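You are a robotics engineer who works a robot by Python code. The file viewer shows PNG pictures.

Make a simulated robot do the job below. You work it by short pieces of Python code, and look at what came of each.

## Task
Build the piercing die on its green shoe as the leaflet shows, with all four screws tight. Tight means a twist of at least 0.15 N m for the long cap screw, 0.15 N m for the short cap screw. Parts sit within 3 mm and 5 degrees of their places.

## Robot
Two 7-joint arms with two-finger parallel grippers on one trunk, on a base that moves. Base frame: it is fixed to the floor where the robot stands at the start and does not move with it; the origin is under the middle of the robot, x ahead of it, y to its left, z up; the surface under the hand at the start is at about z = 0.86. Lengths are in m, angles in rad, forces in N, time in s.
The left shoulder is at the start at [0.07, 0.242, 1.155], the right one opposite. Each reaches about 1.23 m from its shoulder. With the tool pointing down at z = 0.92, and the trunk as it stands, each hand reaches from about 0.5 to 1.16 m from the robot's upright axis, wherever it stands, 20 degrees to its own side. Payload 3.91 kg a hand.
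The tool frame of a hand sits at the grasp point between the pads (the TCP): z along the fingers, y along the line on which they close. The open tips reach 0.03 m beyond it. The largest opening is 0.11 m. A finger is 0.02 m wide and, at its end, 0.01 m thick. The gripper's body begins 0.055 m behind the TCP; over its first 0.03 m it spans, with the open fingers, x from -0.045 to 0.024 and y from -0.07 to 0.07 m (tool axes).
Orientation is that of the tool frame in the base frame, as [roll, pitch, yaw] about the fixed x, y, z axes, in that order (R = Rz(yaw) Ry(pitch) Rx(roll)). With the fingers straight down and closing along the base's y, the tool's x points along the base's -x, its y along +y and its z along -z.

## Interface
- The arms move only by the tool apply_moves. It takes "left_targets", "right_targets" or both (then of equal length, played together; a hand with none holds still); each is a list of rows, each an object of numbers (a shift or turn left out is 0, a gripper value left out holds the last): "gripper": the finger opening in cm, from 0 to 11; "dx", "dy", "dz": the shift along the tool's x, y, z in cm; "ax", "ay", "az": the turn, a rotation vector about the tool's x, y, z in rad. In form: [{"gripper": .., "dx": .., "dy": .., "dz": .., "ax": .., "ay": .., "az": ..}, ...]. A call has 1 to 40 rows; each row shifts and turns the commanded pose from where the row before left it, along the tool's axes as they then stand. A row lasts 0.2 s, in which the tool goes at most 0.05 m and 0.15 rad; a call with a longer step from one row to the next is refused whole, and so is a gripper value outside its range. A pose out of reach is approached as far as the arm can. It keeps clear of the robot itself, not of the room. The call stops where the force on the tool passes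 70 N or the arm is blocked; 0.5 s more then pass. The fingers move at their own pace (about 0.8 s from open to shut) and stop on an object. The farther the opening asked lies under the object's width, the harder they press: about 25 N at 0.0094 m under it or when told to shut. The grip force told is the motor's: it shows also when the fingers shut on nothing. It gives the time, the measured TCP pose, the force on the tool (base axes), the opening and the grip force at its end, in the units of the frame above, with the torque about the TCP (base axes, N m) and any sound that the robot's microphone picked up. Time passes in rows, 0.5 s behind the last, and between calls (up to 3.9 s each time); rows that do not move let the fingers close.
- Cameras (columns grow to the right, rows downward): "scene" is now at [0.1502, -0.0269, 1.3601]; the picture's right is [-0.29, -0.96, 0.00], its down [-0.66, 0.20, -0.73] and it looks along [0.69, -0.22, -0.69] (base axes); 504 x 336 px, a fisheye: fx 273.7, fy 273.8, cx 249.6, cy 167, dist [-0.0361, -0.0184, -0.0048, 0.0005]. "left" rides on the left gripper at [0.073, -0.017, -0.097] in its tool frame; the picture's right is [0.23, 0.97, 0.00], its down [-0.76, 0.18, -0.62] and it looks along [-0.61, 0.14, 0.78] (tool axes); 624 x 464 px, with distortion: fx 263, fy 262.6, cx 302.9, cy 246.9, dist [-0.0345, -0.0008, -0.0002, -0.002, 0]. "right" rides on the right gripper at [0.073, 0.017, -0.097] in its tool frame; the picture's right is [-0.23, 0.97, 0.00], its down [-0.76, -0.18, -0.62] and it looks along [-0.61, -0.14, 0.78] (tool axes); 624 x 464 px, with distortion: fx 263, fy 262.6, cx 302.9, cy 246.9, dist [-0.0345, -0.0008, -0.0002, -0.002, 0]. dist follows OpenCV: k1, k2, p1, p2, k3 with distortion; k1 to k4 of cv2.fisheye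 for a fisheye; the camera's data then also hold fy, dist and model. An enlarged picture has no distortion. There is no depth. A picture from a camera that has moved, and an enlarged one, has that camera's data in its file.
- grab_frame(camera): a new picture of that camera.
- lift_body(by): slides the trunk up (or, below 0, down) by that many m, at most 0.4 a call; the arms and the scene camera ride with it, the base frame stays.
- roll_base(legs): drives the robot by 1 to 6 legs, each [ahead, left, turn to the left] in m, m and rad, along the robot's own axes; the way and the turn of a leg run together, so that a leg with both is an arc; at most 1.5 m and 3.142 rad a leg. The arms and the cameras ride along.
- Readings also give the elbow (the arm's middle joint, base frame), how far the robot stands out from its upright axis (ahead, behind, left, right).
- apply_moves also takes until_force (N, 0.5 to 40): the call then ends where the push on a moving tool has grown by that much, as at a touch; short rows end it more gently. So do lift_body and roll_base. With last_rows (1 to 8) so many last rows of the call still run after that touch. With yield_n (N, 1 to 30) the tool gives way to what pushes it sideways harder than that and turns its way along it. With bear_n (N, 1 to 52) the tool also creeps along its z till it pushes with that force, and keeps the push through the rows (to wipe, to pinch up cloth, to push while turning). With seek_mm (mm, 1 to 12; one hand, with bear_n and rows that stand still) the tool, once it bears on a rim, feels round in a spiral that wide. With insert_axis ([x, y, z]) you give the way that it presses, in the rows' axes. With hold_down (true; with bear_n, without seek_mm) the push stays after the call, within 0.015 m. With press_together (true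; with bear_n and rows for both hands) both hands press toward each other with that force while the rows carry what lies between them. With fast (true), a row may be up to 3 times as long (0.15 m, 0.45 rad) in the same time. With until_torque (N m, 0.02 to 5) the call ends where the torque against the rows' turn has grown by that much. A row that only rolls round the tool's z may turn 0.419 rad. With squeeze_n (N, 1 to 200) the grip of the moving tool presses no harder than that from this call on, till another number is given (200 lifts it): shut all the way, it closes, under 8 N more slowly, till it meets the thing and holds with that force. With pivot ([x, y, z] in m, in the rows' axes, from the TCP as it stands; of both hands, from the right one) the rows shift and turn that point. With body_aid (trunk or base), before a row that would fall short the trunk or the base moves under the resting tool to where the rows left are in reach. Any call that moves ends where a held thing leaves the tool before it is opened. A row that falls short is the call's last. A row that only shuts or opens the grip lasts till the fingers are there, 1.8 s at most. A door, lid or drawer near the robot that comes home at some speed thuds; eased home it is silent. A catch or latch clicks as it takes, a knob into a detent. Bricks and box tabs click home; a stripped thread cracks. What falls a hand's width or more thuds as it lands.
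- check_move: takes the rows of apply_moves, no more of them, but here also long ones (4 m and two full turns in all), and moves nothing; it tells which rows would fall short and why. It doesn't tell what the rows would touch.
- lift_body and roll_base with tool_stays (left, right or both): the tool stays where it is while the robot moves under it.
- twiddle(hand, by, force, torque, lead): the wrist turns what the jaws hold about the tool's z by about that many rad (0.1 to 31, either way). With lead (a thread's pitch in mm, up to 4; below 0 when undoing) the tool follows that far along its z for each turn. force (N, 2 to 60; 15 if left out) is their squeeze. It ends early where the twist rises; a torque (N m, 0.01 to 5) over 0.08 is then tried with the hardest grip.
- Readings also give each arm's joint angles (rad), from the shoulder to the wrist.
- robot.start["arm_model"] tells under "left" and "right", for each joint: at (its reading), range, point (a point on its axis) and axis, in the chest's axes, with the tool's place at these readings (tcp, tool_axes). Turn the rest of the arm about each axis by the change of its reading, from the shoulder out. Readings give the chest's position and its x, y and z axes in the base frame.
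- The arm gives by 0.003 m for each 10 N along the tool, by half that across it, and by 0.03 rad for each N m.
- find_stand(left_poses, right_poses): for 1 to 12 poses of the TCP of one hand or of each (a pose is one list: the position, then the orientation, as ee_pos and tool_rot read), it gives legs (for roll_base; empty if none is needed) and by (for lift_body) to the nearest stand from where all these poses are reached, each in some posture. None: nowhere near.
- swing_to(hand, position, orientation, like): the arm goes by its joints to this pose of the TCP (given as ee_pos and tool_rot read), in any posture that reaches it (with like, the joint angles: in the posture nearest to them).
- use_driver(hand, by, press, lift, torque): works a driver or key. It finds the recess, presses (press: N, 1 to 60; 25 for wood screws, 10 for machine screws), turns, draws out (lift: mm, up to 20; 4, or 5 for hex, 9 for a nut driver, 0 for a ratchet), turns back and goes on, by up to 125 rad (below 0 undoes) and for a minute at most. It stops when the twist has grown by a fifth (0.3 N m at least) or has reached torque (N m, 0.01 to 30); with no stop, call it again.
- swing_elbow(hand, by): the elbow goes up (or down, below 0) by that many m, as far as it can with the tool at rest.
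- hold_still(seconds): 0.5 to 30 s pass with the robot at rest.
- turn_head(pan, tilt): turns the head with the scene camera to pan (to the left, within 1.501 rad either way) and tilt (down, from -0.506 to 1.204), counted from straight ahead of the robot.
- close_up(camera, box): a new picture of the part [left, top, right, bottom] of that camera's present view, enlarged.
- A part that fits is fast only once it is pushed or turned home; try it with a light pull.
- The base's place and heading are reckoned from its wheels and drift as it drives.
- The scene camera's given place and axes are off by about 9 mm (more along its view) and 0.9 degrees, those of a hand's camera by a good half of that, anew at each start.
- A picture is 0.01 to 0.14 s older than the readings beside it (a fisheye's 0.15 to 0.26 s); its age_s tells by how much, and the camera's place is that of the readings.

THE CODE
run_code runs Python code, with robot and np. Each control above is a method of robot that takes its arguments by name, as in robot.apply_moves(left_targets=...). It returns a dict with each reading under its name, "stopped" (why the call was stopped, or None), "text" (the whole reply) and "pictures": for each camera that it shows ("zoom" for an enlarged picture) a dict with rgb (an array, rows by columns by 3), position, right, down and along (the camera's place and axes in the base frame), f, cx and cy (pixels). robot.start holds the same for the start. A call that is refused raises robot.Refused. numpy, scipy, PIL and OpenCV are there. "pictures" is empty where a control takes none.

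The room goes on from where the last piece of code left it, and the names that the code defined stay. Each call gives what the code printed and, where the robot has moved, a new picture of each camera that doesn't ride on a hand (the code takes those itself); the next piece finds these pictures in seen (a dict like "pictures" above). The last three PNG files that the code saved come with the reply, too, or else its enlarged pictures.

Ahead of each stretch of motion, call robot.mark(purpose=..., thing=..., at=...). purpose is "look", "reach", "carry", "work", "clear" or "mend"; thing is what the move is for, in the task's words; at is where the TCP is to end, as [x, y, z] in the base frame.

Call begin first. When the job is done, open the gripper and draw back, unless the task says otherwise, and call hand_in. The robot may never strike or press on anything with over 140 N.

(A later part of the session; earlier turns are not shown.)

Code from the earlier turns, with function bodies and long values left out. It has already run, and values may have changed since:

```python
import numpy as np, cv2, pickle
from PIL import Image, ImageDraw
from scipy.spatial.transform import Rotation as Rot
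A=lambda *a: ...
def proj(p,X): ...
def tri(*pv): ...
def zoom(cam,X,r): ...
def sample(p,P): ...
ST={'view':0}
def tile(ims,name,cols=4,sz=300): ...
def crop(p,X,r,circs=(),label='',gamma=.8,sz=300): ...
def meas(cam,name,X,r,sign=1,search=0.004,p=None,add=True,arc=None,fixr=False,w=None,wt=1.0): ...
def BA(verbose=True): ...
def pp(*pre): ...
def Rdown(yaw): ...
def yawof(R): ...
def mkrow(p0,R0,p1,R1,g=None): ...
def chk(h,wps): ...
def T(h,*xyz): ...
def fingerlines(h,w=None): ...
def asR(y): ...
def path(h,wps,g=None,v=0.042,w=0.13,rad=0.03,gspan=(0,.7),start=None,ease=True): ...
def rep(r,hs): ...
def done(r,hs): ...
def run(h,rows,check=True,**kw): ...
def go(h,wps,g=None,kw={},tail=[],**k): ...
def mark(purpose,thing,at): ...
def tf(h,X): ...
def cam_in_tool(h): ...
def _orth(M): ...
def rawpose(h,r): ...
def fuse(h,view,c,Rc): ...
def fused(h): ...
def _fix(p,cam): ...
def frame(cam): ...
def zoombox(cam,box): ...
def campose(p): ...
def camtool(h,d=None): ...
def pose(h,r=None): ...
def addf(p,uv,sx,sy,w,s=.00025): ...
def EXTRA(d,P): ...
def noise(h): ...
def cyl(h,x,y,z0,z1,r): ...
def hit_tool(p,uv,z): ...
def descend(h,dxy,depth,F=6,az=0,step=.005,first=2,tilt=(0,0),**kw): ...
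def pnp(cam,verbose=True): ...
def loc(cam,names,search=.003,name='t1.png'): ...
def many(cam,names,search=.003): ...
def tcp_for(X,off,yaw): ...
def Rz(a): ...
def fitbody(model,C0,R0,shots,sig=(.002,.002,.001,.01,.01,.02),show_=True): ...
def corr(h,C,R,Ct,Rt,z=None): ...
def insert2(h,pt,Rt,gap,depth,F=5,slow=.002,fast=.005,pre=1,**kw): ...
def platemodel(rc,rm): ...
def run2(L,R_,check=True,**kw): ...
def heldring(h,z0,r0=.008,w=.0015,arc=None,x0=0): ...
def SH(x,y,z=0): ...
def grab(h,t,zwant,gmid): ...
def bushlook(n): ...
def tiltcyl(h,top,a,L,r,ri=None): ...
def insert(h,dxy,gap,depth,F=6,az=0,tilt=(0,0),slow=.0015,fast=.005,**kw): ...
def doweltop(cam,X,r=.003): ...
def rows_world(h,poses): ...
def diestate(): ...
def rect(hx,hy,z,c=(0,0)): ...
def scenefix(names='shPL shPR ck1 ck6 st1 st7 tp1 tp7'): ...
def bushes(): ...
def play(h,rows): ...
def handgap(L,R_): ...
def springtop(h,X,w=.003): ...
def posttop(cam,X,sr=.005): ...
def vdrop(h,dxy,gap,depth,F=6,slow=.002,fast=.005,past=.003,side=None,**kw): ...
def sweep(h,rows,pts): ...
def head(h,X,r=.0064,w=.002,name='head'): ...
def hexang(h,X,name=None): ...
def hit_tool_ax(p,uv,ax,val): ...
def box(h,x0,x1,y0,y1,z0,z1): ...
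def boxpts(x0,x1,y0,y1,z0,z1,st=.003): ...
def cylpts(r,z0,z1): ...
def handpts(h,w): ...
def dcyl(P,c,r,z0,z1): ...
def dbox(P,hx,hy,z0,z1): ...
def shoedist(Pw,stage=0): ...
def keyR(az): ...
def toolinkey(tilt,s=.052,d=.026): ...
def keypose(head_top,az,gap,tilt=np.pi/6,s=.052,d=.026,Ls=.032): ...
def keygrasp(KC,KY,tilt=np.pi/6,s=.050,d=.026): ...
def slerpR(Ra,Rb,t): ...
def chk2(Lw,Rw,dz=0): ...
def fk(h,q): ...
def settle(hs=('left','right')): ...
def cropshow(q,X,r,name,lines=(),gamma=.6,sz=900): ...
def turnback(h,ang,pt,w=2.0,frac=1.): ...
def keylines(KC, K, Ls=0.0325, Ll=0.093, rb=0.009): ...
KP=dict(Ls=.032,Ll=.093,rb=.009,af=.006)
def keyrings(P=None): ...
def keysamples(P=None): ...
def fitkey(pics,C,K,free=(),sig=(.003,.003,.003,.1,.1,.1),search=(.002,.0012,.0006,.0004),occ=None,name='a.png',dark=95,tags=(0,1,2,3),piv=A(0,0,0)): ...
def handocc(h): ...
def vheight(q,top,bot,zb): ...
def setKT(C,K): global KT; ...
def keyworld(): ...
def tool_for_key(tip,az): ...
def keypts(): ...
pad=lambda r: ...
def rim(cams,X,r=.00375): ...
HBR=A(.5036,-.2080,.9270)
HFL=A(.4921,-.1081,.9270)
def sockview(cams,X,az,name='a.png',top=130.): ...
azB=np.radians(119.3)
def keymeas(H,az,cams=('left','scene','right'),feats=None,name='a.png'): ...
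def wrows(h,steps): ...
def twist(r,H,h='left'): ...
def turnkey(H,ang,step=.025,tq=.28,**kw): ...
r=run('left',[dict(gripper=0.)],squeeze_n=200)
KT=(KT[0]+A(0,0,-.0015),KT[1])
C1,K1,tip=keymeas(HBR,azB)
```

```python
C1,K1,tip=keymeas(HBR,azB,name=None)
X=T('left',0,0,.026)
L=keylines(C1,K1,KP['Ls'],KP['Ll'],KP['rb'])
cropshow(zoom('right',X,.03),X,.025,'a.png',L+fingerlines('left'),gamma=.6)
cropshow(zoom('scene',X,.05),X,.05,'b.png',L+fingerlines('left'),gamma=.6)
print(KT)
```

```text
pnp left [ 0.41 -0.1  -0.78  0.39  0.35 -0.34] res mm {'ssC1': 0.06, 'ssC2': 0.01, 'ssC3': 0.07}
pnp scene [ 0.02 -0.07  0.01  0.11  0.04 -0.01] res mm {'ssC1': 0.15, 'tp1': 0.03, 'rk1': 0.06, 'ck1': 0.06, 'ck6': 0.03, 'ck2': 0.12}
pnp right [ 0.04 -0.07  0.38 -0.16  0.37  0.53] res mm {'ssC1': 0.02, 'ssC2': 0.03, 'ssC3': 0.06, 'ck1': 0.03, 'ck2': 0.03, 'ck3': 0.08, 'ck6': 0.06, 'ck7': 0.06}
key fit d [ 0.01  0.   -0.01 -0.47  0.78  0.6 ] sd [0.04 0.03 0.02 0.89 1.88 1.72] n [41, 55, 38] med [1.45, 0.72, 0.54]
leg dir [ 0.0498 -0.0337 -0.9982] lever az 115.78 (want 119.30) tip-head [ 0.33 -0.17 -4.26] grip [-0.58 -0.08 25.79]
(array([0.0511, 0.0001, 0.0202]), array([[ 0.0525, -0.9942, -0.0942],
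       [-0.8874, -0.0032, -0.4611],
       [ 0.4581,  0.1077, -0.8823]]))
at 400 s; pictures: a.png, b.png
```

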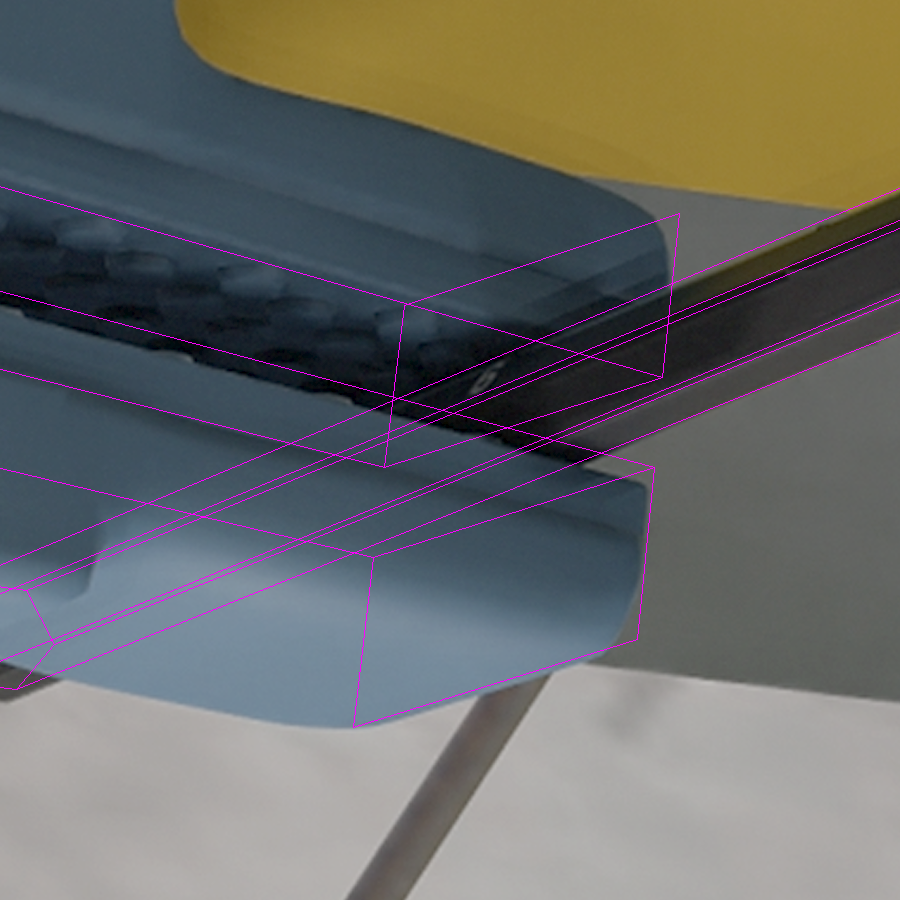

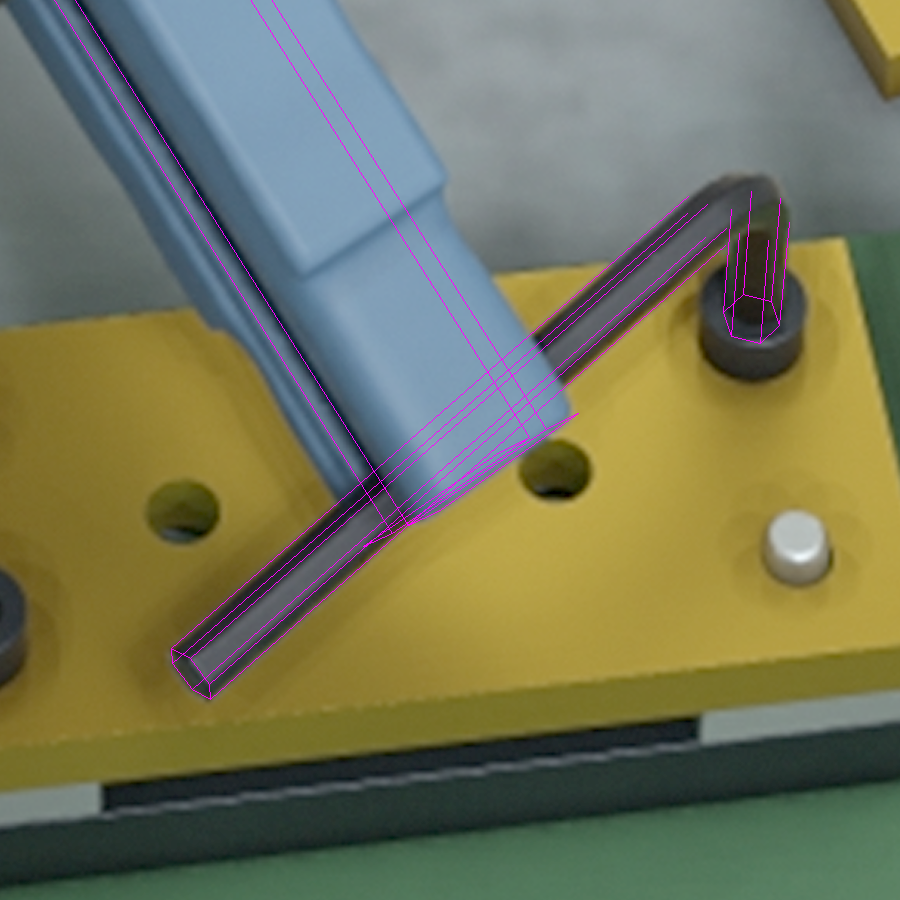

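```python
def pivrows(h,poses,piv):
    p,R=pose(h); rows=[]
    for q,R1 in poses:
        rows.append(mkrow(p+R@piv,R,q+R1@piv,R1)); p,R=q,R1
    return rows
def keyturn(H,azs,depth,tq=.28,tail=0,**kw):
    C,K=keyworld(); p,R=pose('left'); tip=C+K[:,0]*KP['Ls']; piv=R.T@(tip-p)
    poses=[tool_for_key(H-A(0,0,depth),np.radians(a)) for a in azs]
    # ease the first correction over two rows
    q,R1=poses[0]; Rm=slerpR(R,R1,.5); poses=[((tip+q+R1@piv)/2-Rm@piv,Rm)]+poses
    rows=pivrows('left',poses,piv)+[dict(dz=0)]*tail
    k=dict(pivot=[float(v) for v in piv],**kw)
    if tq: k['until_torque']=tq
    r=done(robot.apply_moves(left_targets=rows,**k),['left']); print('twist about the screw %.3f'%twist(r,H)); return r
mark('work','long cap screw (back right): tighten with the hex key',pose('left')[0])
r=keyturn(HBR+A(.0003,-.0001,0),[113,111,109.5,108],.0043)
C1,K1,tip=keymeas(HBR,azB); C1,K1,tip=keymeas(HBR,azB); print(KT[1][2])
```

```text
L p=[ 0.509  -0.1532  0.9673] yaw=1.7976 lean=(-0.8702,-0.1753) F=[-1.4, -1.4, 1.2] M=[-0.02, -0.04, 0.15] w=0.0054 gf=25.1 q=[ 1.05  0.3  -1.39  1.73 -0.97  1.62  0.13]
  t=401.5 stopped=None {"left joints allow a turn about the tool's z of": [3.316, -3.84]}
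twist about the screw 0.220
pnp left [ 0.51 -0.48 -0.94  0.75  0.36  0.06] res mm {'ssC1': 0.06, 'ssC2': 0.02, 'ssC3': 0.09}
pnp scene [-0.01 -0.03 -0.01  0.05 -0.02 -0.01] res mm {'tp1': 0.1, 'rk1': 0.01, 'ck1': 0.08, 'ck6': 0.03, 'ck2': 0.08}
pnp right [ 0.04 -0.07  0.38 -0.18  0.43  0.45] res mm {'ssC1': 0.02, 'ssC2': 0.02, 'ssC3': 0.06, 'ck1': 0.03, 'ck2': 0.03, 'ck3': 0.09, 'ck6': 0.05, 'ck7': 0.07}
key fit d [ -0.17  -0.08   0.45 -14.88   6.88  -3.2 ] sd [0.04 0.03 0.03 0.93 2.12 1.33] n [42, 59, 42] med [1.87, 0.86, 0.35]
leg dir [-0.0018 -0.0048 -1.    ] lever az 109.27 (want 119.30) tip-head [ 0.11 -0.   -3.88] grip [-0.46  0.07 26.06]
pnp left [ 0.51 -0.48 -0.95  0.75  0.35  0.09] res mm {'ssC1': 0.06, 'ssC2': 0.02, 'ssC3': 0.09}
pnp scene [-0.01 -0.02 -0.01  0.04 -0.03 -0.01] res mm {'tp1': 0.11, 'rk1': 0.01, 'ck1': 0.05, 'ck6': 0.05, 'ck2': 0.09}
pnp right [ 0.05 -0.07  0.38 -0.16  0.41  0.45] res mm {'ssC1': 0.03, 'ssC2': 0.02, 'ssC3': 0.06, 'ck1': 0.03, 'ck2': 0.03, 'ck3': 0.08, 'ck6': 0.05, 'ck7': 0.06}
key fit d [ 0.01  0.    0.   -0.18 -0.15 -0.17] sd [0.04 0.03 0.02 0.95 2.09 1.32] n [42, 59, 42] med [1.91, 0.81, 0.34]
leg dir [-0.0016 -0.005  -1.    ] lever az 109.28 (want 119.30) tip-head [ 0.12 -0.01 -3.88] grip [-0.46  0.06 26.08]
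[ 0.4636  0.1226 -0.8775]
at 402 s; pictures: scene, a.png
```

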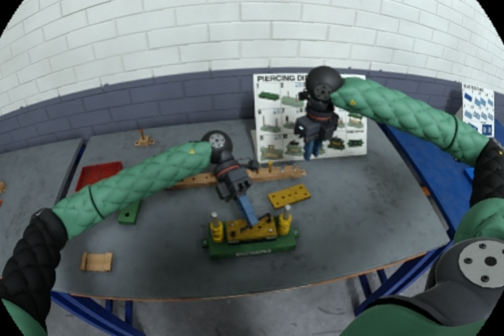

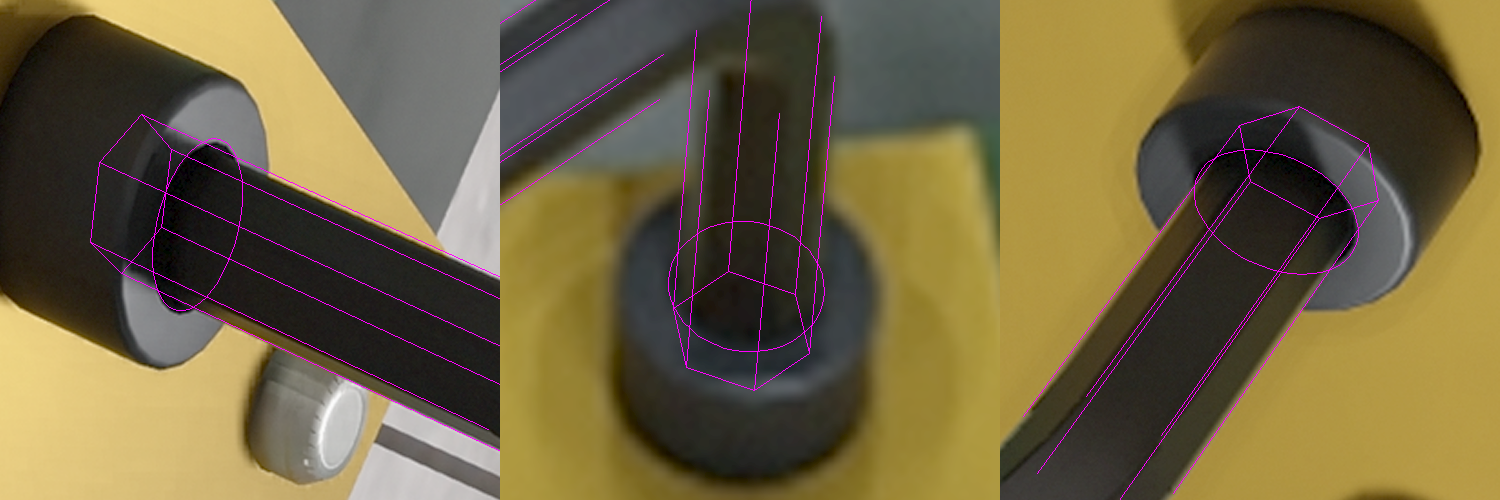

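```python
r=turnkey(HBR,.07,step=.035,tq=.15)
C1,K1,tip=keymeas(HBR,azB); print(KT[1][2])
```

```text
L p=[ 0.5132 -0.1556  0.9676] yaw=1.7246 lean=(-0.8824,-0.1123) F=[-2.0, 0.0, 1.6] M=[0.02, 0.06, 0.07] w=0.0054 gf=25.4 q=[ 1.06  0.27 -1.4   1.7  -0.96  1.68  0.09]
  t=402.3 stopped=None {"left joints allow a turn about the tool's z of": [3.142, -3.84]}
twist about the screw 0.175
pnp left [ 0.65 -0.09 -0.39  0.17  0.85 -0.22] res mm {'ssC1': 0.05, 'ssC2': 0.01, 'ssC3': 0.05}
pnp scene [ 0.09 -0.04 -0.    0.08  0.17 -0.  ] res mm {'tp1': 0.08, 'rk1': 0.14, 'ck1': 0.11, 'ck6': 0.07, 'ck2': 0.12}
pnp right [ 0.06 -0.11  0.39 -0.09  0.53  0.42] res mm {'ssC1': 0.01, 'ssC2': 0.02, 'ssC3': 0.05, 'ck1': 0.03, 'ck2': 0.03, 'ck3': 0.09, 'ck6': 0.05, 'ck7': 0.07}
key fit d [-0.18  0.13  0.14 -2.31 -4.51 -4.71] sd [0.05 0.04 0.03 1.08 2.6  1.72] n [43, 62, 43] med [2.37, 1.03, 0.56]
leg dir [-0.0012 -0.0089 -1.    ] lever az 105.22 (want 119.30) tip-head [ 0.15 -0.13 -3.7 ] grip [-0.59 -0.01 26.11]
[ 0.4591  0.1268 -0.8793]
at 402 s; pictures: scene, a.png
```

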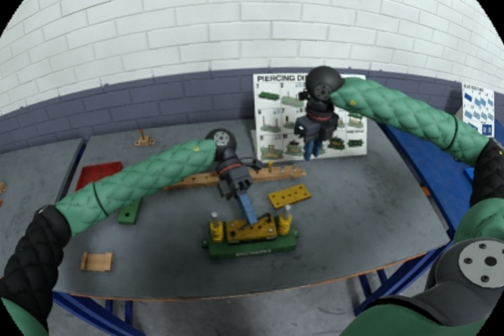

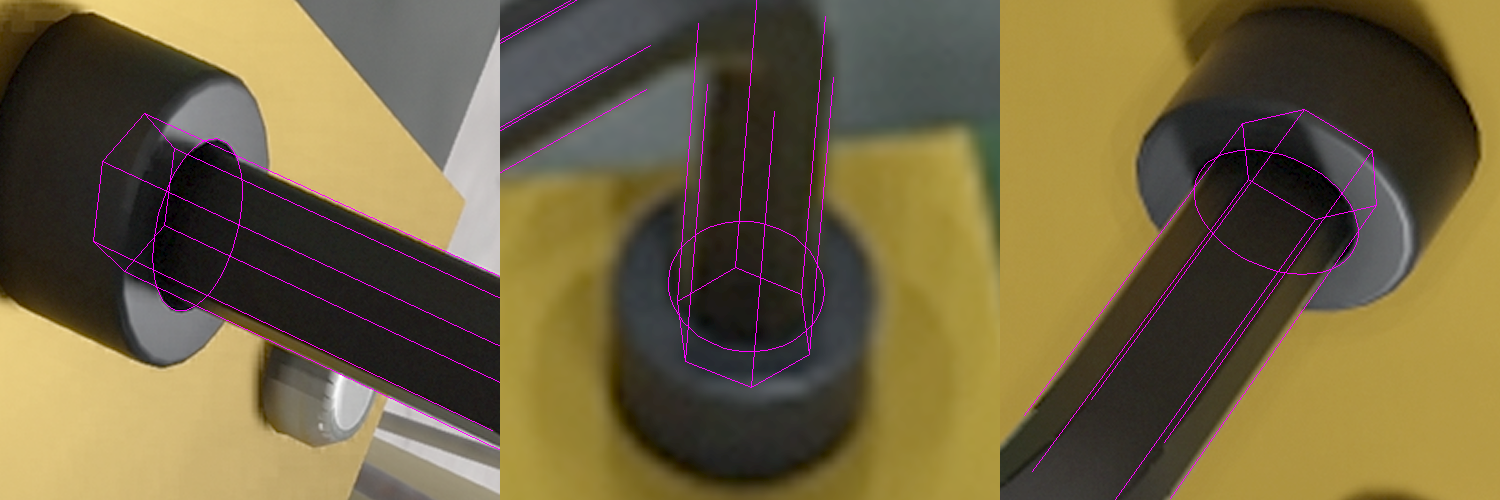

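```python
r=turnkey(HBR,.225,step=.045,tq=.12)
C1,K1,tip=keymeas(HBR,azB); print(KT[1][2])
```

```text
L p=[ 0.5238 -0.1594  0.9668] yaw=1.4996 lean=(-0.8852,0.0883) F=[-4.1, -0.8, 3.7] M=[0.01, 0.12, 0.1] w=0.0054 gf=24.7 q=[ 1.14  0.2  -1.49  1.61 -0.92  1.82 -0.07]
  t=403.6 stopped=None {"left joints allow a turn about the tool's z of": [2.967, -3.84]}
twist about the screw 0.283
pnp left [ 0.38  0.64 -0.14 -0.96  0.67 -0.44] res mm {'ssC1': 0.06, 'ssC2': 0.02, 'ssC3': 0.04}
pnp scene [-0.04 -0.06  0.    0.1  -0.06  0.02] res mm {'ssC1': 0.1, 'tp1': 0.05, 'rk1': 0.07, 'ck1': 0.01, 'ck6': 0.06, 'ck2': 0.07}
pnp right [ 0.07 -0.    0.43 -0.43  0.46  0.29] res mm {'ssC2': 0.03, 'ssC3': 0.03, 'ck1': 0.03, 'ck2': 0.04, 'ck3': 0.07, 'ck6': 0.06, 'ck7': 0.07}
key fit d [  0.22  -0.24   0.48 -29.17  -4.05   1.57] sd [0.04 0.04 0.03 1.3  2.48 1.76] n [42, 79, 40] med [2.32, 0.95, 0.84]
leg dir [ 0.0015 -0.0043 -1.    ] lever az 94.01 (want 119.30) tip-head [ 0.34 -0.22 -3.99] grip [-0.2   0.35 27.05]
[ 0.4557  0.1517 -0.8771]
at 404 s; pictures: scene, a.png
```

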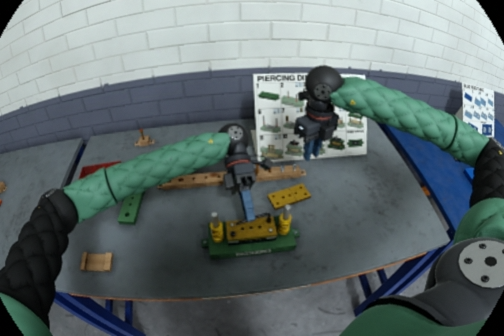

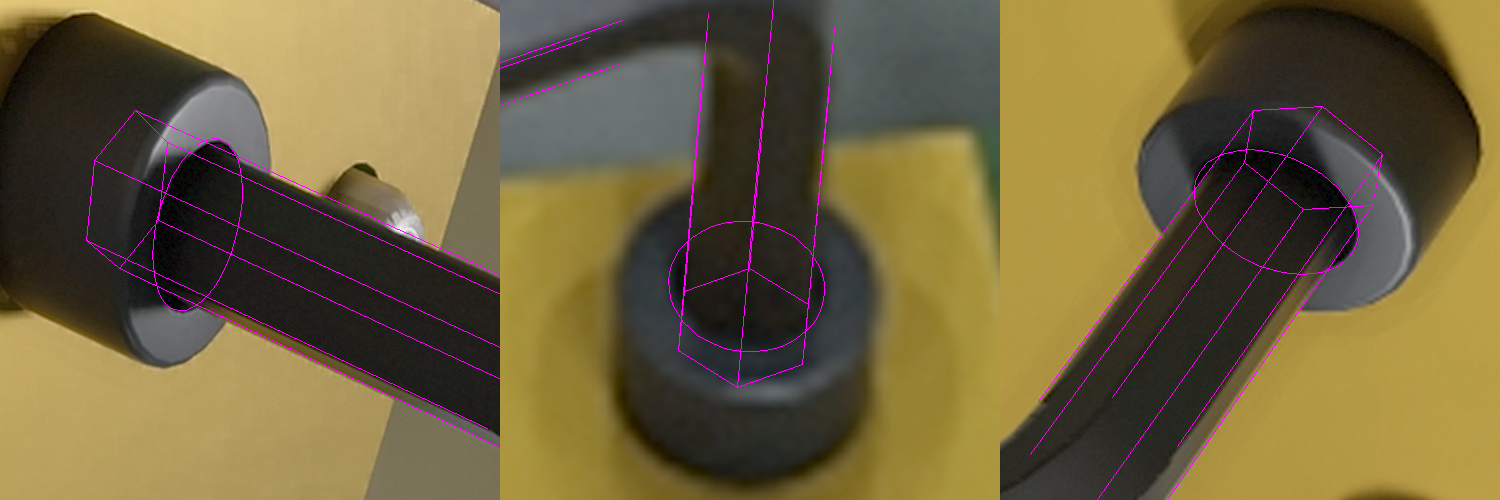

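```python
def keyaz(): 
    C,K=keyworld(); return np.arctan2(K[1,1],K[0,1])
def rotz_pose(p,R,H,a): return H+Rz(a)@(p-H),Rz(a)@R
def keyout(H,back=.05):
    p,R=pose('left'); P=[rotz_pose(p,R,H,back*.6),rotz_pose(p,R,H,back)]; q,R1=P[-1]
    P+=[(q+A(0,0,.002),R1),(q+A(0,0,.007),R1)]
    rows=[];pa,Ra=p,R
    for q_,R_ in P: rows.append(mkrow(pa,Ra,q_,R_)); pa,Ra=q_,R_
    return rows,(pa,Ra)
azF=np.radians(148.6)
rows,st=keyout(HBR)
ph,Rh=tool_for_key(HFL+A(0,0,.004),azF)
w1=(st[0]+A(0,0,.065),st[1]); w2=(ph+A(0,0,.06),Rh)
rows2=path('left',[w1,w2,(ph,Rh)],start=st,rad=[.035,.03],v=.03,w=.11)
HL=np.vstack(list(handpts('left',.006).values())); 
print([(round(shoedist(p_+HL@R_.T)[0]*1e3),round(shoedist(p_+keypts()@R_.T)[0]*1e3)) for p_,R_ in play('left',rows+rows2)])
print(robot.check_move(left_targets=rows+rows2)['text'][:300], min(handgap(rows+rows2,[dict(dz=0)])))
```

```text
[(18, 0), (18, 0), (18, 0), (20, 2), (25, 7), (41, 22), (65, 31), (59, 37), (53, 43), (44, 52), (37, 58), (33, 60), (32, 60), (30, 55), (29, 44), (29, 35), (26, 26), (24, 16), (23, 8)]
every row is in reach 0.019
at 404 s; pictures: scene
```

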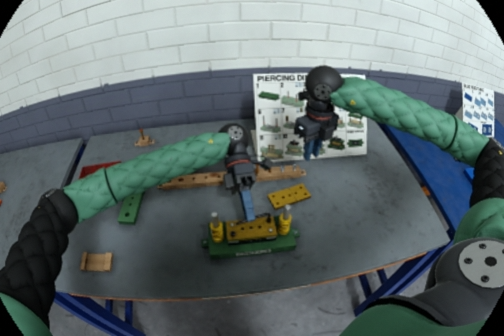

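```python
from scipy.spatial import cKDTree
def finegap(Lrows,Rrows,wl=.006,wr=.02,extraL=None,extraR=None):
    PL=play('left',Lrows); PR=play('right',Rrows); n=max(len(PL),len(PR))
    a=np.vstack(list(handpts('left',wl).values())+([extraL] if extraL is not None else []))[::3]; b=np.vstack(list(handpts('right',wr).values())+([extraR] if extraR is not None else []))[::3]
    out=[]
    for i in range(n):
        p,R=PL[min(i,len(PL)-1)]; q,S=PR[min(i,len(PR)-1)]
        out.append(cKDTree(q+b@S.T).query(p+a@R.T)[0].min())
    return np.array(out)
g=finegap(rows+rows2,[dict(dz=0)]); print((g*1e3).round())
if g.min()>.02:
    mark('carry','hex key',ph)
    r=run('left',rows+rows2+[dict(dz=0)]*2)
    FE=dict(right='ssC2 ssC3 ck1 ck2 ck3 ck6 ck7',left='ssC1 ssC2 ssC3',scene='ssC2 ssC3 tp1 tp7 rk1 ck1 ck6 ck2')
    C1,K1,tip=keymeas(HFL,azF,feats=FE,name=None); C1,K1,tip=keymeas(HFL,azF,feats=FE); print(KT[1][2])
    sockview(['right','left','scene'],HBR,np.radians(97),'b.png')
```

```text
[ 69.  73.  76.  75.  73.  69.  54.  57.  74.  94. 114. 136. 159. 182. 205. 226. 240. 246. 249.]
L p=[ 0.4656 -0.0627  0.9743] yaw=2.4486 lean=(-0.5876,-0.6691) F=[0.3, -0.2, -0.4] M=[0.0, -0.05, -0.01] w=0.0054 gf=25.2 q=[ 1.04  0.68 -1.46  2.12 -1.06  0.98  0.43]
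  t=407.7 stopped=None {'left_mean force': [0.22, 0.07, -0.55], 'right_mean force': [0.07, 0.06, 0.19], "left joints allow a turn about the tool's z of": [3.491, -3.84]}
pnp left [ 0.56 -0.64 -0.63  1.45  0.63  0.49] res mm {'ssC1': 0.0, 'ssC2': 0.02, 'ssC3': 0.02}
pnp scene [ 0.   -0.06  0.02  0.1   0.01 -0.01] res mm {'ssC2': 0.12, 'ssC3': 0.19, 'rk1': 0.1, 'ck1': 0.05, 'ck6': 0.04, 'ck2': 0.06}
pnp right [ 0.05 -0.08  0.35 -0.06  0.49  0.24] res mm {'ssC2': 0.04, 'ssC3': 0.02, 'ck1': 0.04, 'ck2': 0.04, 'ck3': 0.09, 'ck6': 0.04, 'ck7': 0.05}
key fit d [-0.16  0.13 -0.73 28.81 18.59 -0.79] sd [0.03 0.03 0.02 0.97 1.09 1.27] n [38, 47, 38] med [1.55, 1.55, 1.26]
leg dir [-0.0042 -0.0192 -0.9998] lever az 146.79 (want 148.60) tip-head [ 1.48 -1.18  3.27] grip [-0.42  0.1  26.34]
pnp left [ 0.55 -0.62 -0.66  1.44  0.66  0.58] res mm {'ssC1': 0.0, 'ssC2': 0.01, 'ssC3': 0.02}
pnp scene [ 0.   -0.06  0.02  0.09  0.01 -0.01] res mm {'ssC2': 0.12, 'ssC3': 0.18, 'rk1': 0.1, 'ck1': 0.03, 'ck6': 0.03, 'ck2': 0.08}
pnp right [ 0.05 -0.09  0.36 -0.06  0.49  0.23] res mm {'ssC2': 0.03, 'ssC3': 0.02, 'ck1': 0.03, 'ck2': 0.03, 'ck3': 0.09, 'ck6': 0.04, 'ck7': 0.05}
key fit d [ 0.04  0.01 -0.04  0.22  0.03  0.22] sd [0.03 0.03 0.02 1.04 1.13 1.3 ] n [37, 47, 38] med [1.67, 1.52, 1.13]
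leg dir [-0.0044 -0.0192 -0.9998] lever az 146.77 (want 148.60) tip-head [ 1.46 -1.18  3.25] grip [-0.42  0.09 26.38]
[ 0.4719  0.1265 -0.8725]
Traceback (most recent call last):
  File "code148", line 16, in <module>
    sockview(['right','left','scene'],HBR,np.radians(97),'b.png')
    ~~~~~~~~^^^^^^^^^^^^^^^^^^^^^^^^^^^^^^^^^^^^^^^^^^^^^^^^^^^^^
  File "code136", line 6, in sockview
    q=zoom(c,X,.012); res=.00002; a,xs,ys=ortho(q,X,.006,res=res)
Refused: -47 is not a number from 0 to 464
at 408 s; pictures: scene, a.png
```

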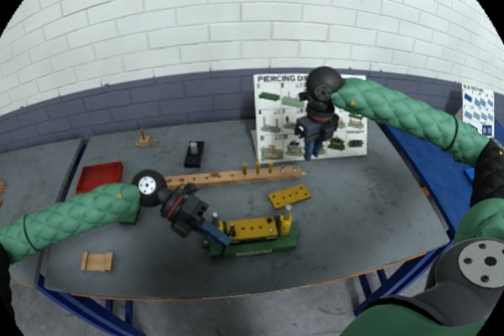

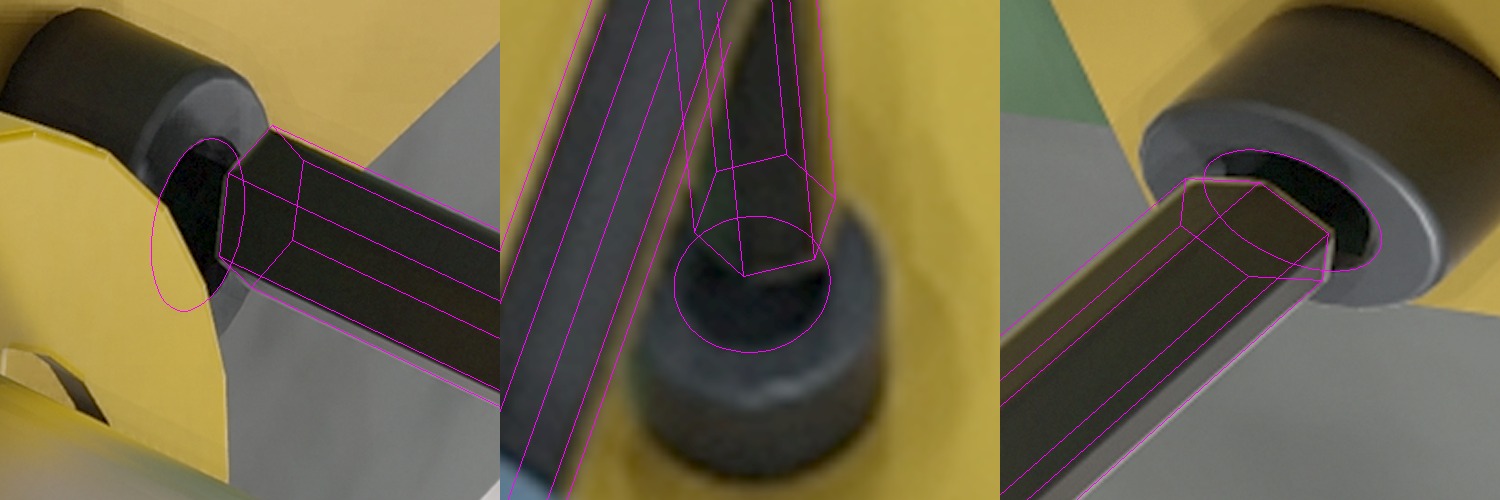

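```python
sockview(['right','scene'],HBR,np.radians(97),'b.png')
def keyin(H,tip,daz=0,depth=.0039,e=None,F=3):
    p,R=pose('left'); q,R1=rotz_pose(p,R,tip,daz); e=(H-tip) if e is None else e; gap=tip[2]-H[2]
    q=q+A(e[0],e[1],0); d0=max(0,min(gap-.002,.001))
    P=[(q-A(0,0,d0*.5),R1),(q-A(0,0,d0),R1)]; n=int(np.ceil((gap-d0+depth)/.0013))
    P+=[(q-A(0,0,d0+(gap-d0+depth)*(i+1)/n),R1) for i in range(n)]
    rows=[];pa,Ra=p,R
    for q_,R_ in P: rows.append(mkrow(pa,Ra,q_,R_)); pa,Ra=q_,R_
    mark('carry','hex key',pa); return run('left',rows,until_force=F)
r=keyin(HFL,tip,daz=np.radians(1.2),e=A(-.00135,.00105,0))
C1,K1,tip=keymeas(HFL,azF,feats=FE); print(KT[1][2],twist(r,HFL))
```

```text
L p=[ 0.4625 -0.0623  0.971 ] yaw=2.4716 lean=(-0.5735,-0.6813) F=[-0.6, -0.5, -0.4] M=[0.05, 0.02, 0.02] w=0.0054 gf=25.0 q=[ 1.04  0.69 -1.46  2.13 -1.08  0.96  0.45]
  t=409.5 stopped=stopped in row 6 (left hand): the force on the tool changed by as much as was asked; the commanded pose now lies on the row's line, as far along as the tool got {"left joints allow a turn about the tool's z of": [3.491, -3.84], 'stopped in row 6 (left hand)': "the force on the tool changed by as much as was asked; the commanded pose now lies on the row's line, as far along as the tool got"}
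pnp left [ 0.06 -0.51 -0.64  1.51  0.26 -0.03] res mm {'ssC1': 0.02, 'ssC2': 0.02, 'ssC3': 0.04}
pnp scene [ 0.03 -0.07  0.01  0.11  0.05 -0.01] res mm {'ssC2': 0.07, 'ssC3': 0.13, 'rk1': 0.05, 'ck1': 0.03, 'ck6': 0.04, 'ck2': 0.06}
pnp right [ 0.03 -0.08  0.38 -0.12  0.44  0.22] res mm {'ssC2': 0.03, 'ssC3': 0.02, 'ck1': 0.02, 'ck2': 0.04, 'ck3': 0.08, 'ck6': 0.05, 'ck7': 0.05}
key fit d [-0.47 -0.08  0.4   2.96  6.76 -5.14] sd [0.05 0.05 0.02 1.14 1.39 2.35] n [29, 47, 36] med [1.09, 1.28, 1.84]
leg dir [-0.0065 -0.0265 -0.9996] lever az 147.95 (want 148.60) tip-head [ 0.17 -0.47  0.09] grip [-0.41  0.   25.8 ]
[ 0.4772  0.1264 -0.8697] 0.06227999999999999
at 409 s; pictures: scene, b.png, a.png
```

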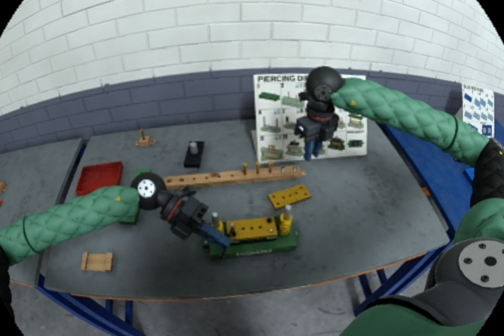

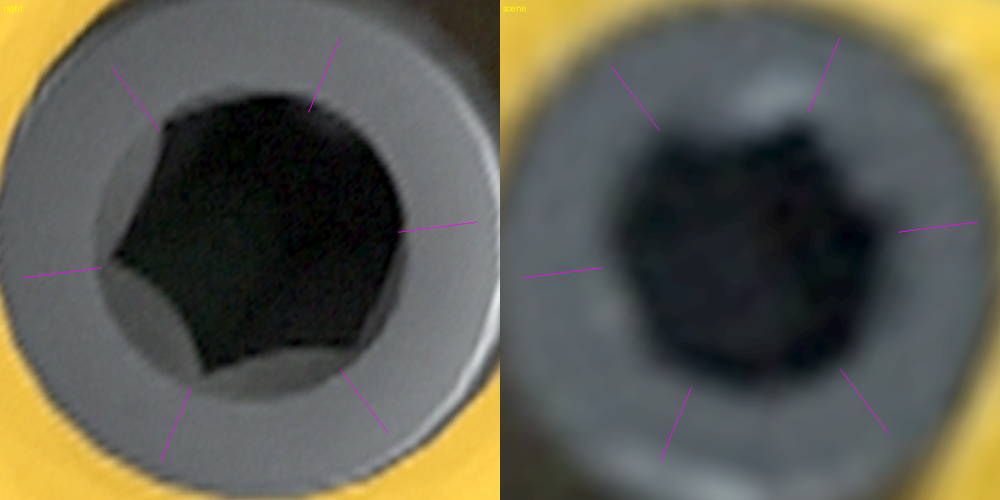

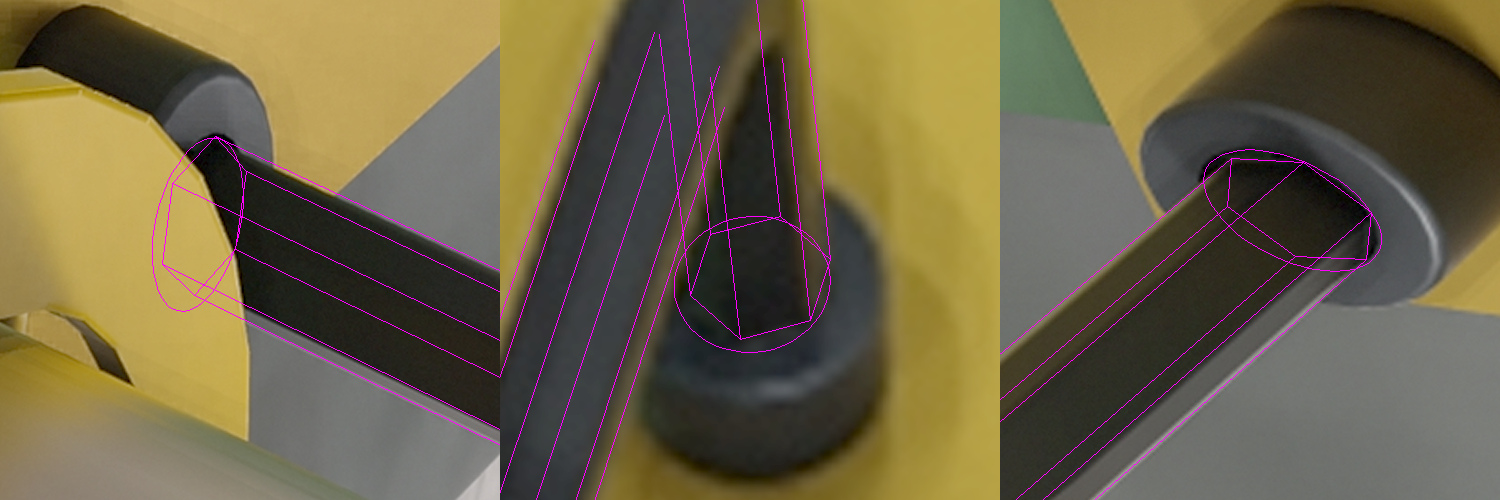

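```python
rows=wrows('left',[A(-.0002,.00055,.0003),A(0,0,-.0004)]+[A(0,0,-.001)]*4)
r=run('left',rows,until_force=3)
C1,K1,tip=keymeas(HFL,azF,feats=FE); print(KT[1][2],twist(r,HFL))
```

```text
L p=[ 0.4617 -0.0611  0.9714] yaw=2.4706 lean=(-0.5727,-0.6818) F=[0.1, -0.5, 1.6] M=[-0.01, -0.01, 0.03] w=0.0054 gf=24.6 q=[ 1.04  0.69 -1.46  2.13 -1.08  0.95  0.44]
  t=410.9 stopped=stopped in row 4 (left hand): the force on the tool changed by as much as was asked; the commanded pose now lies on the row's line, as far along as the tool got {"left joints allow a turn about the tool's z of": [3.491, -3.84], 'stopped in row 4 (left hand)': "the force on the tool changed by as much as was asked; the commanded pose now lies on the row's line, as far along as the tool got"}
pnp left [ 0.29  0.01 -0.57  1.33  0.94  0.52] res mm {'ssC1': 0.06, 'ssC2': 0.01, 'ssC3': 0.11}
pnp scene [ 0.04 -0.07  0.01  0.1   0.07 -0.01] res mm {'ssC2': 0.09, 'ssC3': 0.16, 'rk1': 0.05, 'ck1': 0.02, 'ck6': 0.03, 'ck2': 0.06}
pnp right [ 0.07 -0.1   0.38 -0.07  0.56  0.34] res mm {'ssC2': 0.03, 'ssC3': 0.03, 'ck1': 0.03, 'ck2': 0.03, 'ck3': 0.09, 'ck6': 0.04, 'ck7': 0.06}
key fit d [-0.33  0.03  0.04 -0.81 -3.24 -6.63] sd [0.05 0.03 0.03 0.96 1.25 1.75] n [27, 49, 34] med [2.04, 1.44, 1.9]
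leg dir [ 0.0042 -0.0306 -0.9995] lever az 147.97 (want 148.60) tip-head [-0.73  1.13  0.8 ] grip [-0.44 -0.01 25.81]
[ 0.4735  0.1302 -0.8711] 0.040499999999999994
at 411 s; pictures: scene, a.png
```

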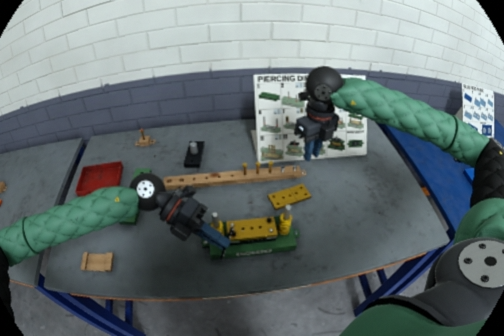

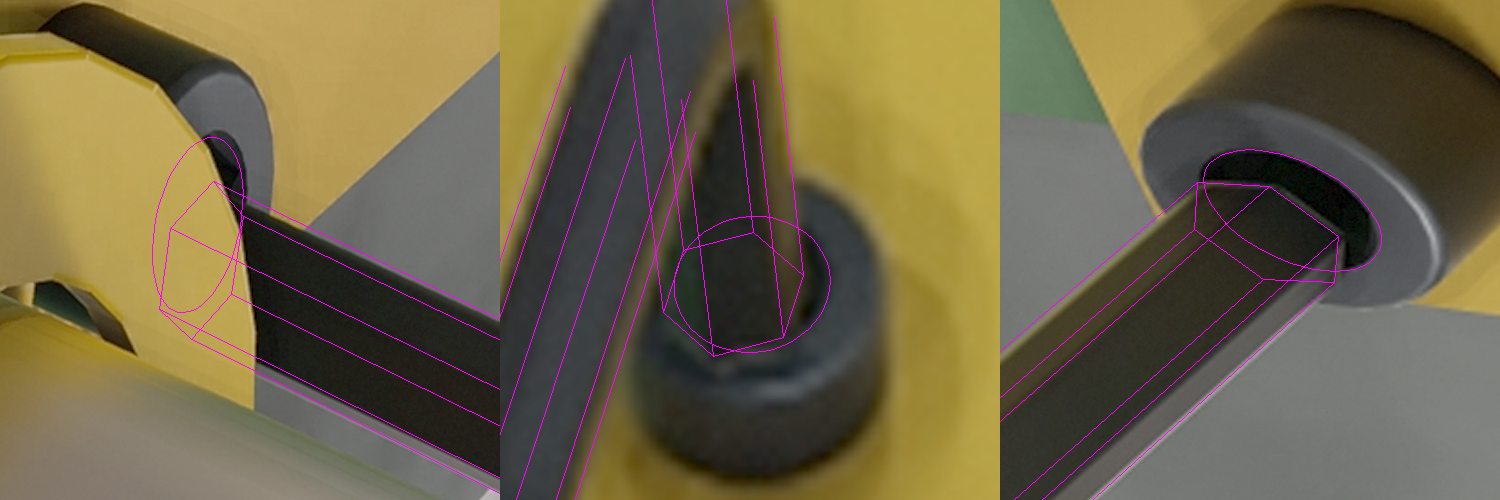

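```python
rows=wrows('left',[A(.0003,-.0004,-.0001)]*3+[A(0,0,0)])
r=run('left',rows)
C1,K1,tip=keymeas(HFL,azF,feats=FE); print(KT[1][2],twist(r,HFL))
```

```text
L p=[ 0.4636 -0.0621  0.9716] yaw=2.4706 lean=(-0.5727,-0.6818) F=[-0.1, 0.0, -0.4] M=[0.01, 0.01, 0.0] w=0.0054 gf=24.9 q=[ 1.04  0.69 -1.46  2.13 -1.08  0.96  0.44]
  t=411.8 stopped=None {"left joints allow a turn about the tool's z of": [3.491, -3.84]}
pnp left [ 0.25 -0.39 -0.28  0.83  0.22 -0.05] res mm {'ssC1': 0.02, 'ssC2': 0.01, 'ssC3': 0.04}
pnp scene [-0.01 -0.05  0.    0.08 -0.   -0.01] res mm {'ssC2': 0.05, 'ssC3': 0.08, 'rk1': 0.05, 'ck1': 0.05, 'ck6': 0.05, 'ck2': 0.08}
pnp right [ 0.07 -0.08  0.37 -0.14  0.46  0.32] res mm {'ssC2': 0.03, 'ssC3': 0.03, 'ck1': 0.03, 'ck2': 0.04, 'ck3': 0.07, 'ck6': 0.05, 'ck7': 0.06}
key fit d [ 0.87  0.11 -0.87  0.43 -2.87  9.3 ] sd [0.04 0.05 0.02 1.08 1.2  2.43] n [27, 48, 35] med [1.38, 1.41, 1.07]
leg dir [-0.0022 -0.0224 -0.9997] lever az 147.91 (want 148.60) tip-head [ 0.46 -0.21 -0.01] grip [-0.43  0.06 26.74]
[ 0.4722  0.1255 -0.8725] 0.0046
at 412 s; pictures: scene, a.png
```

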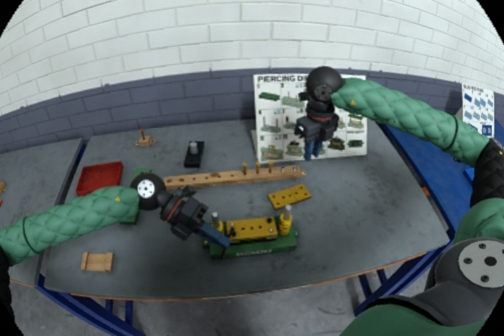

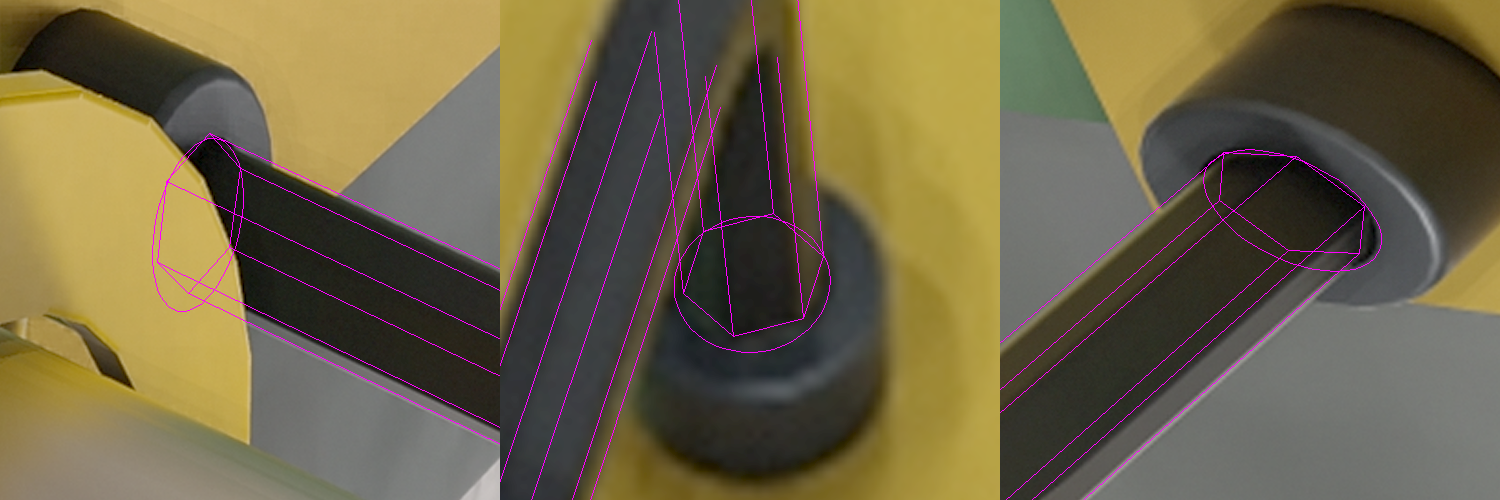

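```python
r=run('left',wrows('left',[A(0,0,-.001)]*4),until_force=3.5)
C1,K1,tip=keymeas(HFL,azF,feats=FE); print(KT[1][2],twist(r,HFL))
```

```text
L p=[ 0.4637 -0.062   0.9711] yaw=2.4706 lean=(-0.5737,-0.6817) F=[-0.4, 0.4, 0.1] M=[0.05, 0.04, 0.01] w=0.0054 gf=25.7 q=[ 1.04  0.69 -1.46  2.12 -1.08  0.96  0.44]
  t=412.9 stopped=stopped in row 3 (left hand): the force on the tool changed by as much as was asked; the commanded pose now lies on the row's line, as far along as the tool got {"left joints allow a turn about the tool's z of": [3.491, -3.84], 'stopped in row 3 (left hand)': "the force on the tool changed by as much as was asked; the commanded pose now lies on the row's line, as far along as the tool got"}
pnp left [ 0.26 -0.45 -0.29  0.92  0.2  -0.11] res mm {'ssC1': 0.03, 'ssC2': 0.01, 'ssC3': 0.04}
pnp scene [ 0.02 -0.05  0.01  0.08  0.03 -0.01] res mm {'ssC2': 0.06, 'ssC3': 0.12, 'rk1': 0.04, 'ck1': 0.04, 'ck6': 0.03, 'ck2': 0.05}
pnp right [ 0.02 -0.08  0.38 -0.15  0.42  0.34] res mm {'ssC2': 0.03, 'ssC3': 0.03, 'ck1': 0.03, 'ck2': 0.03, 'ck3': 0.09, 'ck6': 0.05, 'ck7': 0.06}
key fit d [-0.06  0.1   0.09 -2.54  3.71 -0.78] sd [0.04 0.04 0.02 0.96 1.18 1.91] n [28, 48, 36] med [1.74, 1.24, 1.15]
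leg dir [-0.005  -0.0252 -0.9997] lever az 148.04 (want 148.60) tip-head [ 0.42 -0.16 -0.47] grip [-0.52  0.1  26.79]
[ 0.4753  0.1281 -0.8704] 0.01708000000000001
at 413 s; pictures: scene, a.png
```

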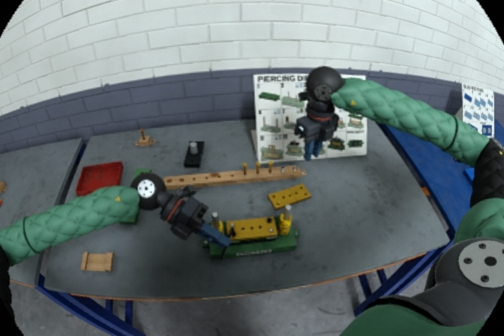

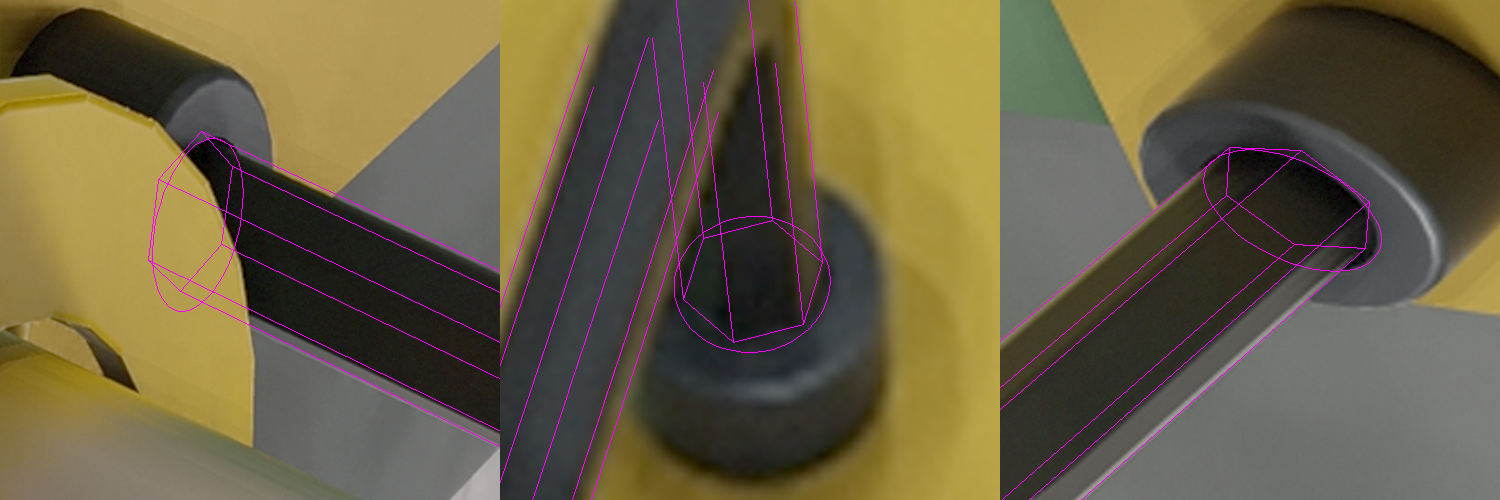

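```python
ims=[]
def sideview(c,H,half=.008,res=.00002,gamma=.55):
    # picture rectified on the vertical plane through the screw axis that faces the camera
    q=zoom(c,H+A(0,0,.002),.012); cp,_=campose(q); d=H-cp; d[2]=0; d/=np.linalg.norm(d); u=A(d[1],-d[0],0)
    n=int(2*half/res); s=(np.arange(n)-n/2+.5)*res
    G=H+s[None,:,None]*u+(-s[:,None,None]+.002)*A(0,0,1.)
    uv=proj(q,G.reshape(-1,3)).reshape(n,n,2).astype(np.float32)
    a=cv2.remap(np.asarray(q['rgb']).astype(np.uint8),uv[...,0],uv[...,1],cv2.INTER_CUBIC)
    im=Image.fromarray((255*(a/255.)**gamma).astype(np.uint8)); dr=ImageDraw.Draw(im)
    for k in range(-7,8): x=n/2+k*.001/res; dr.line([x,n-25,x,n],fill=(255,0,0)); dr.line([x,0,x,25],fill=(255,0,0))
    dr.line([n/2,0,n/2,n],fill=(255,0,0)); dr.text((5,30),'%s right=%.0f deg'%(c,np.degrees(np.arctan2(u[1],u[0]))),fill=(255,0,0)); return im
for c,nm in (('left','a.png'),('scene','b.png'),('right','c.png')): sideview(c,HFL).save(nm)
```

```text
at 413 s; pictures: a.png, b.png, c.png
```

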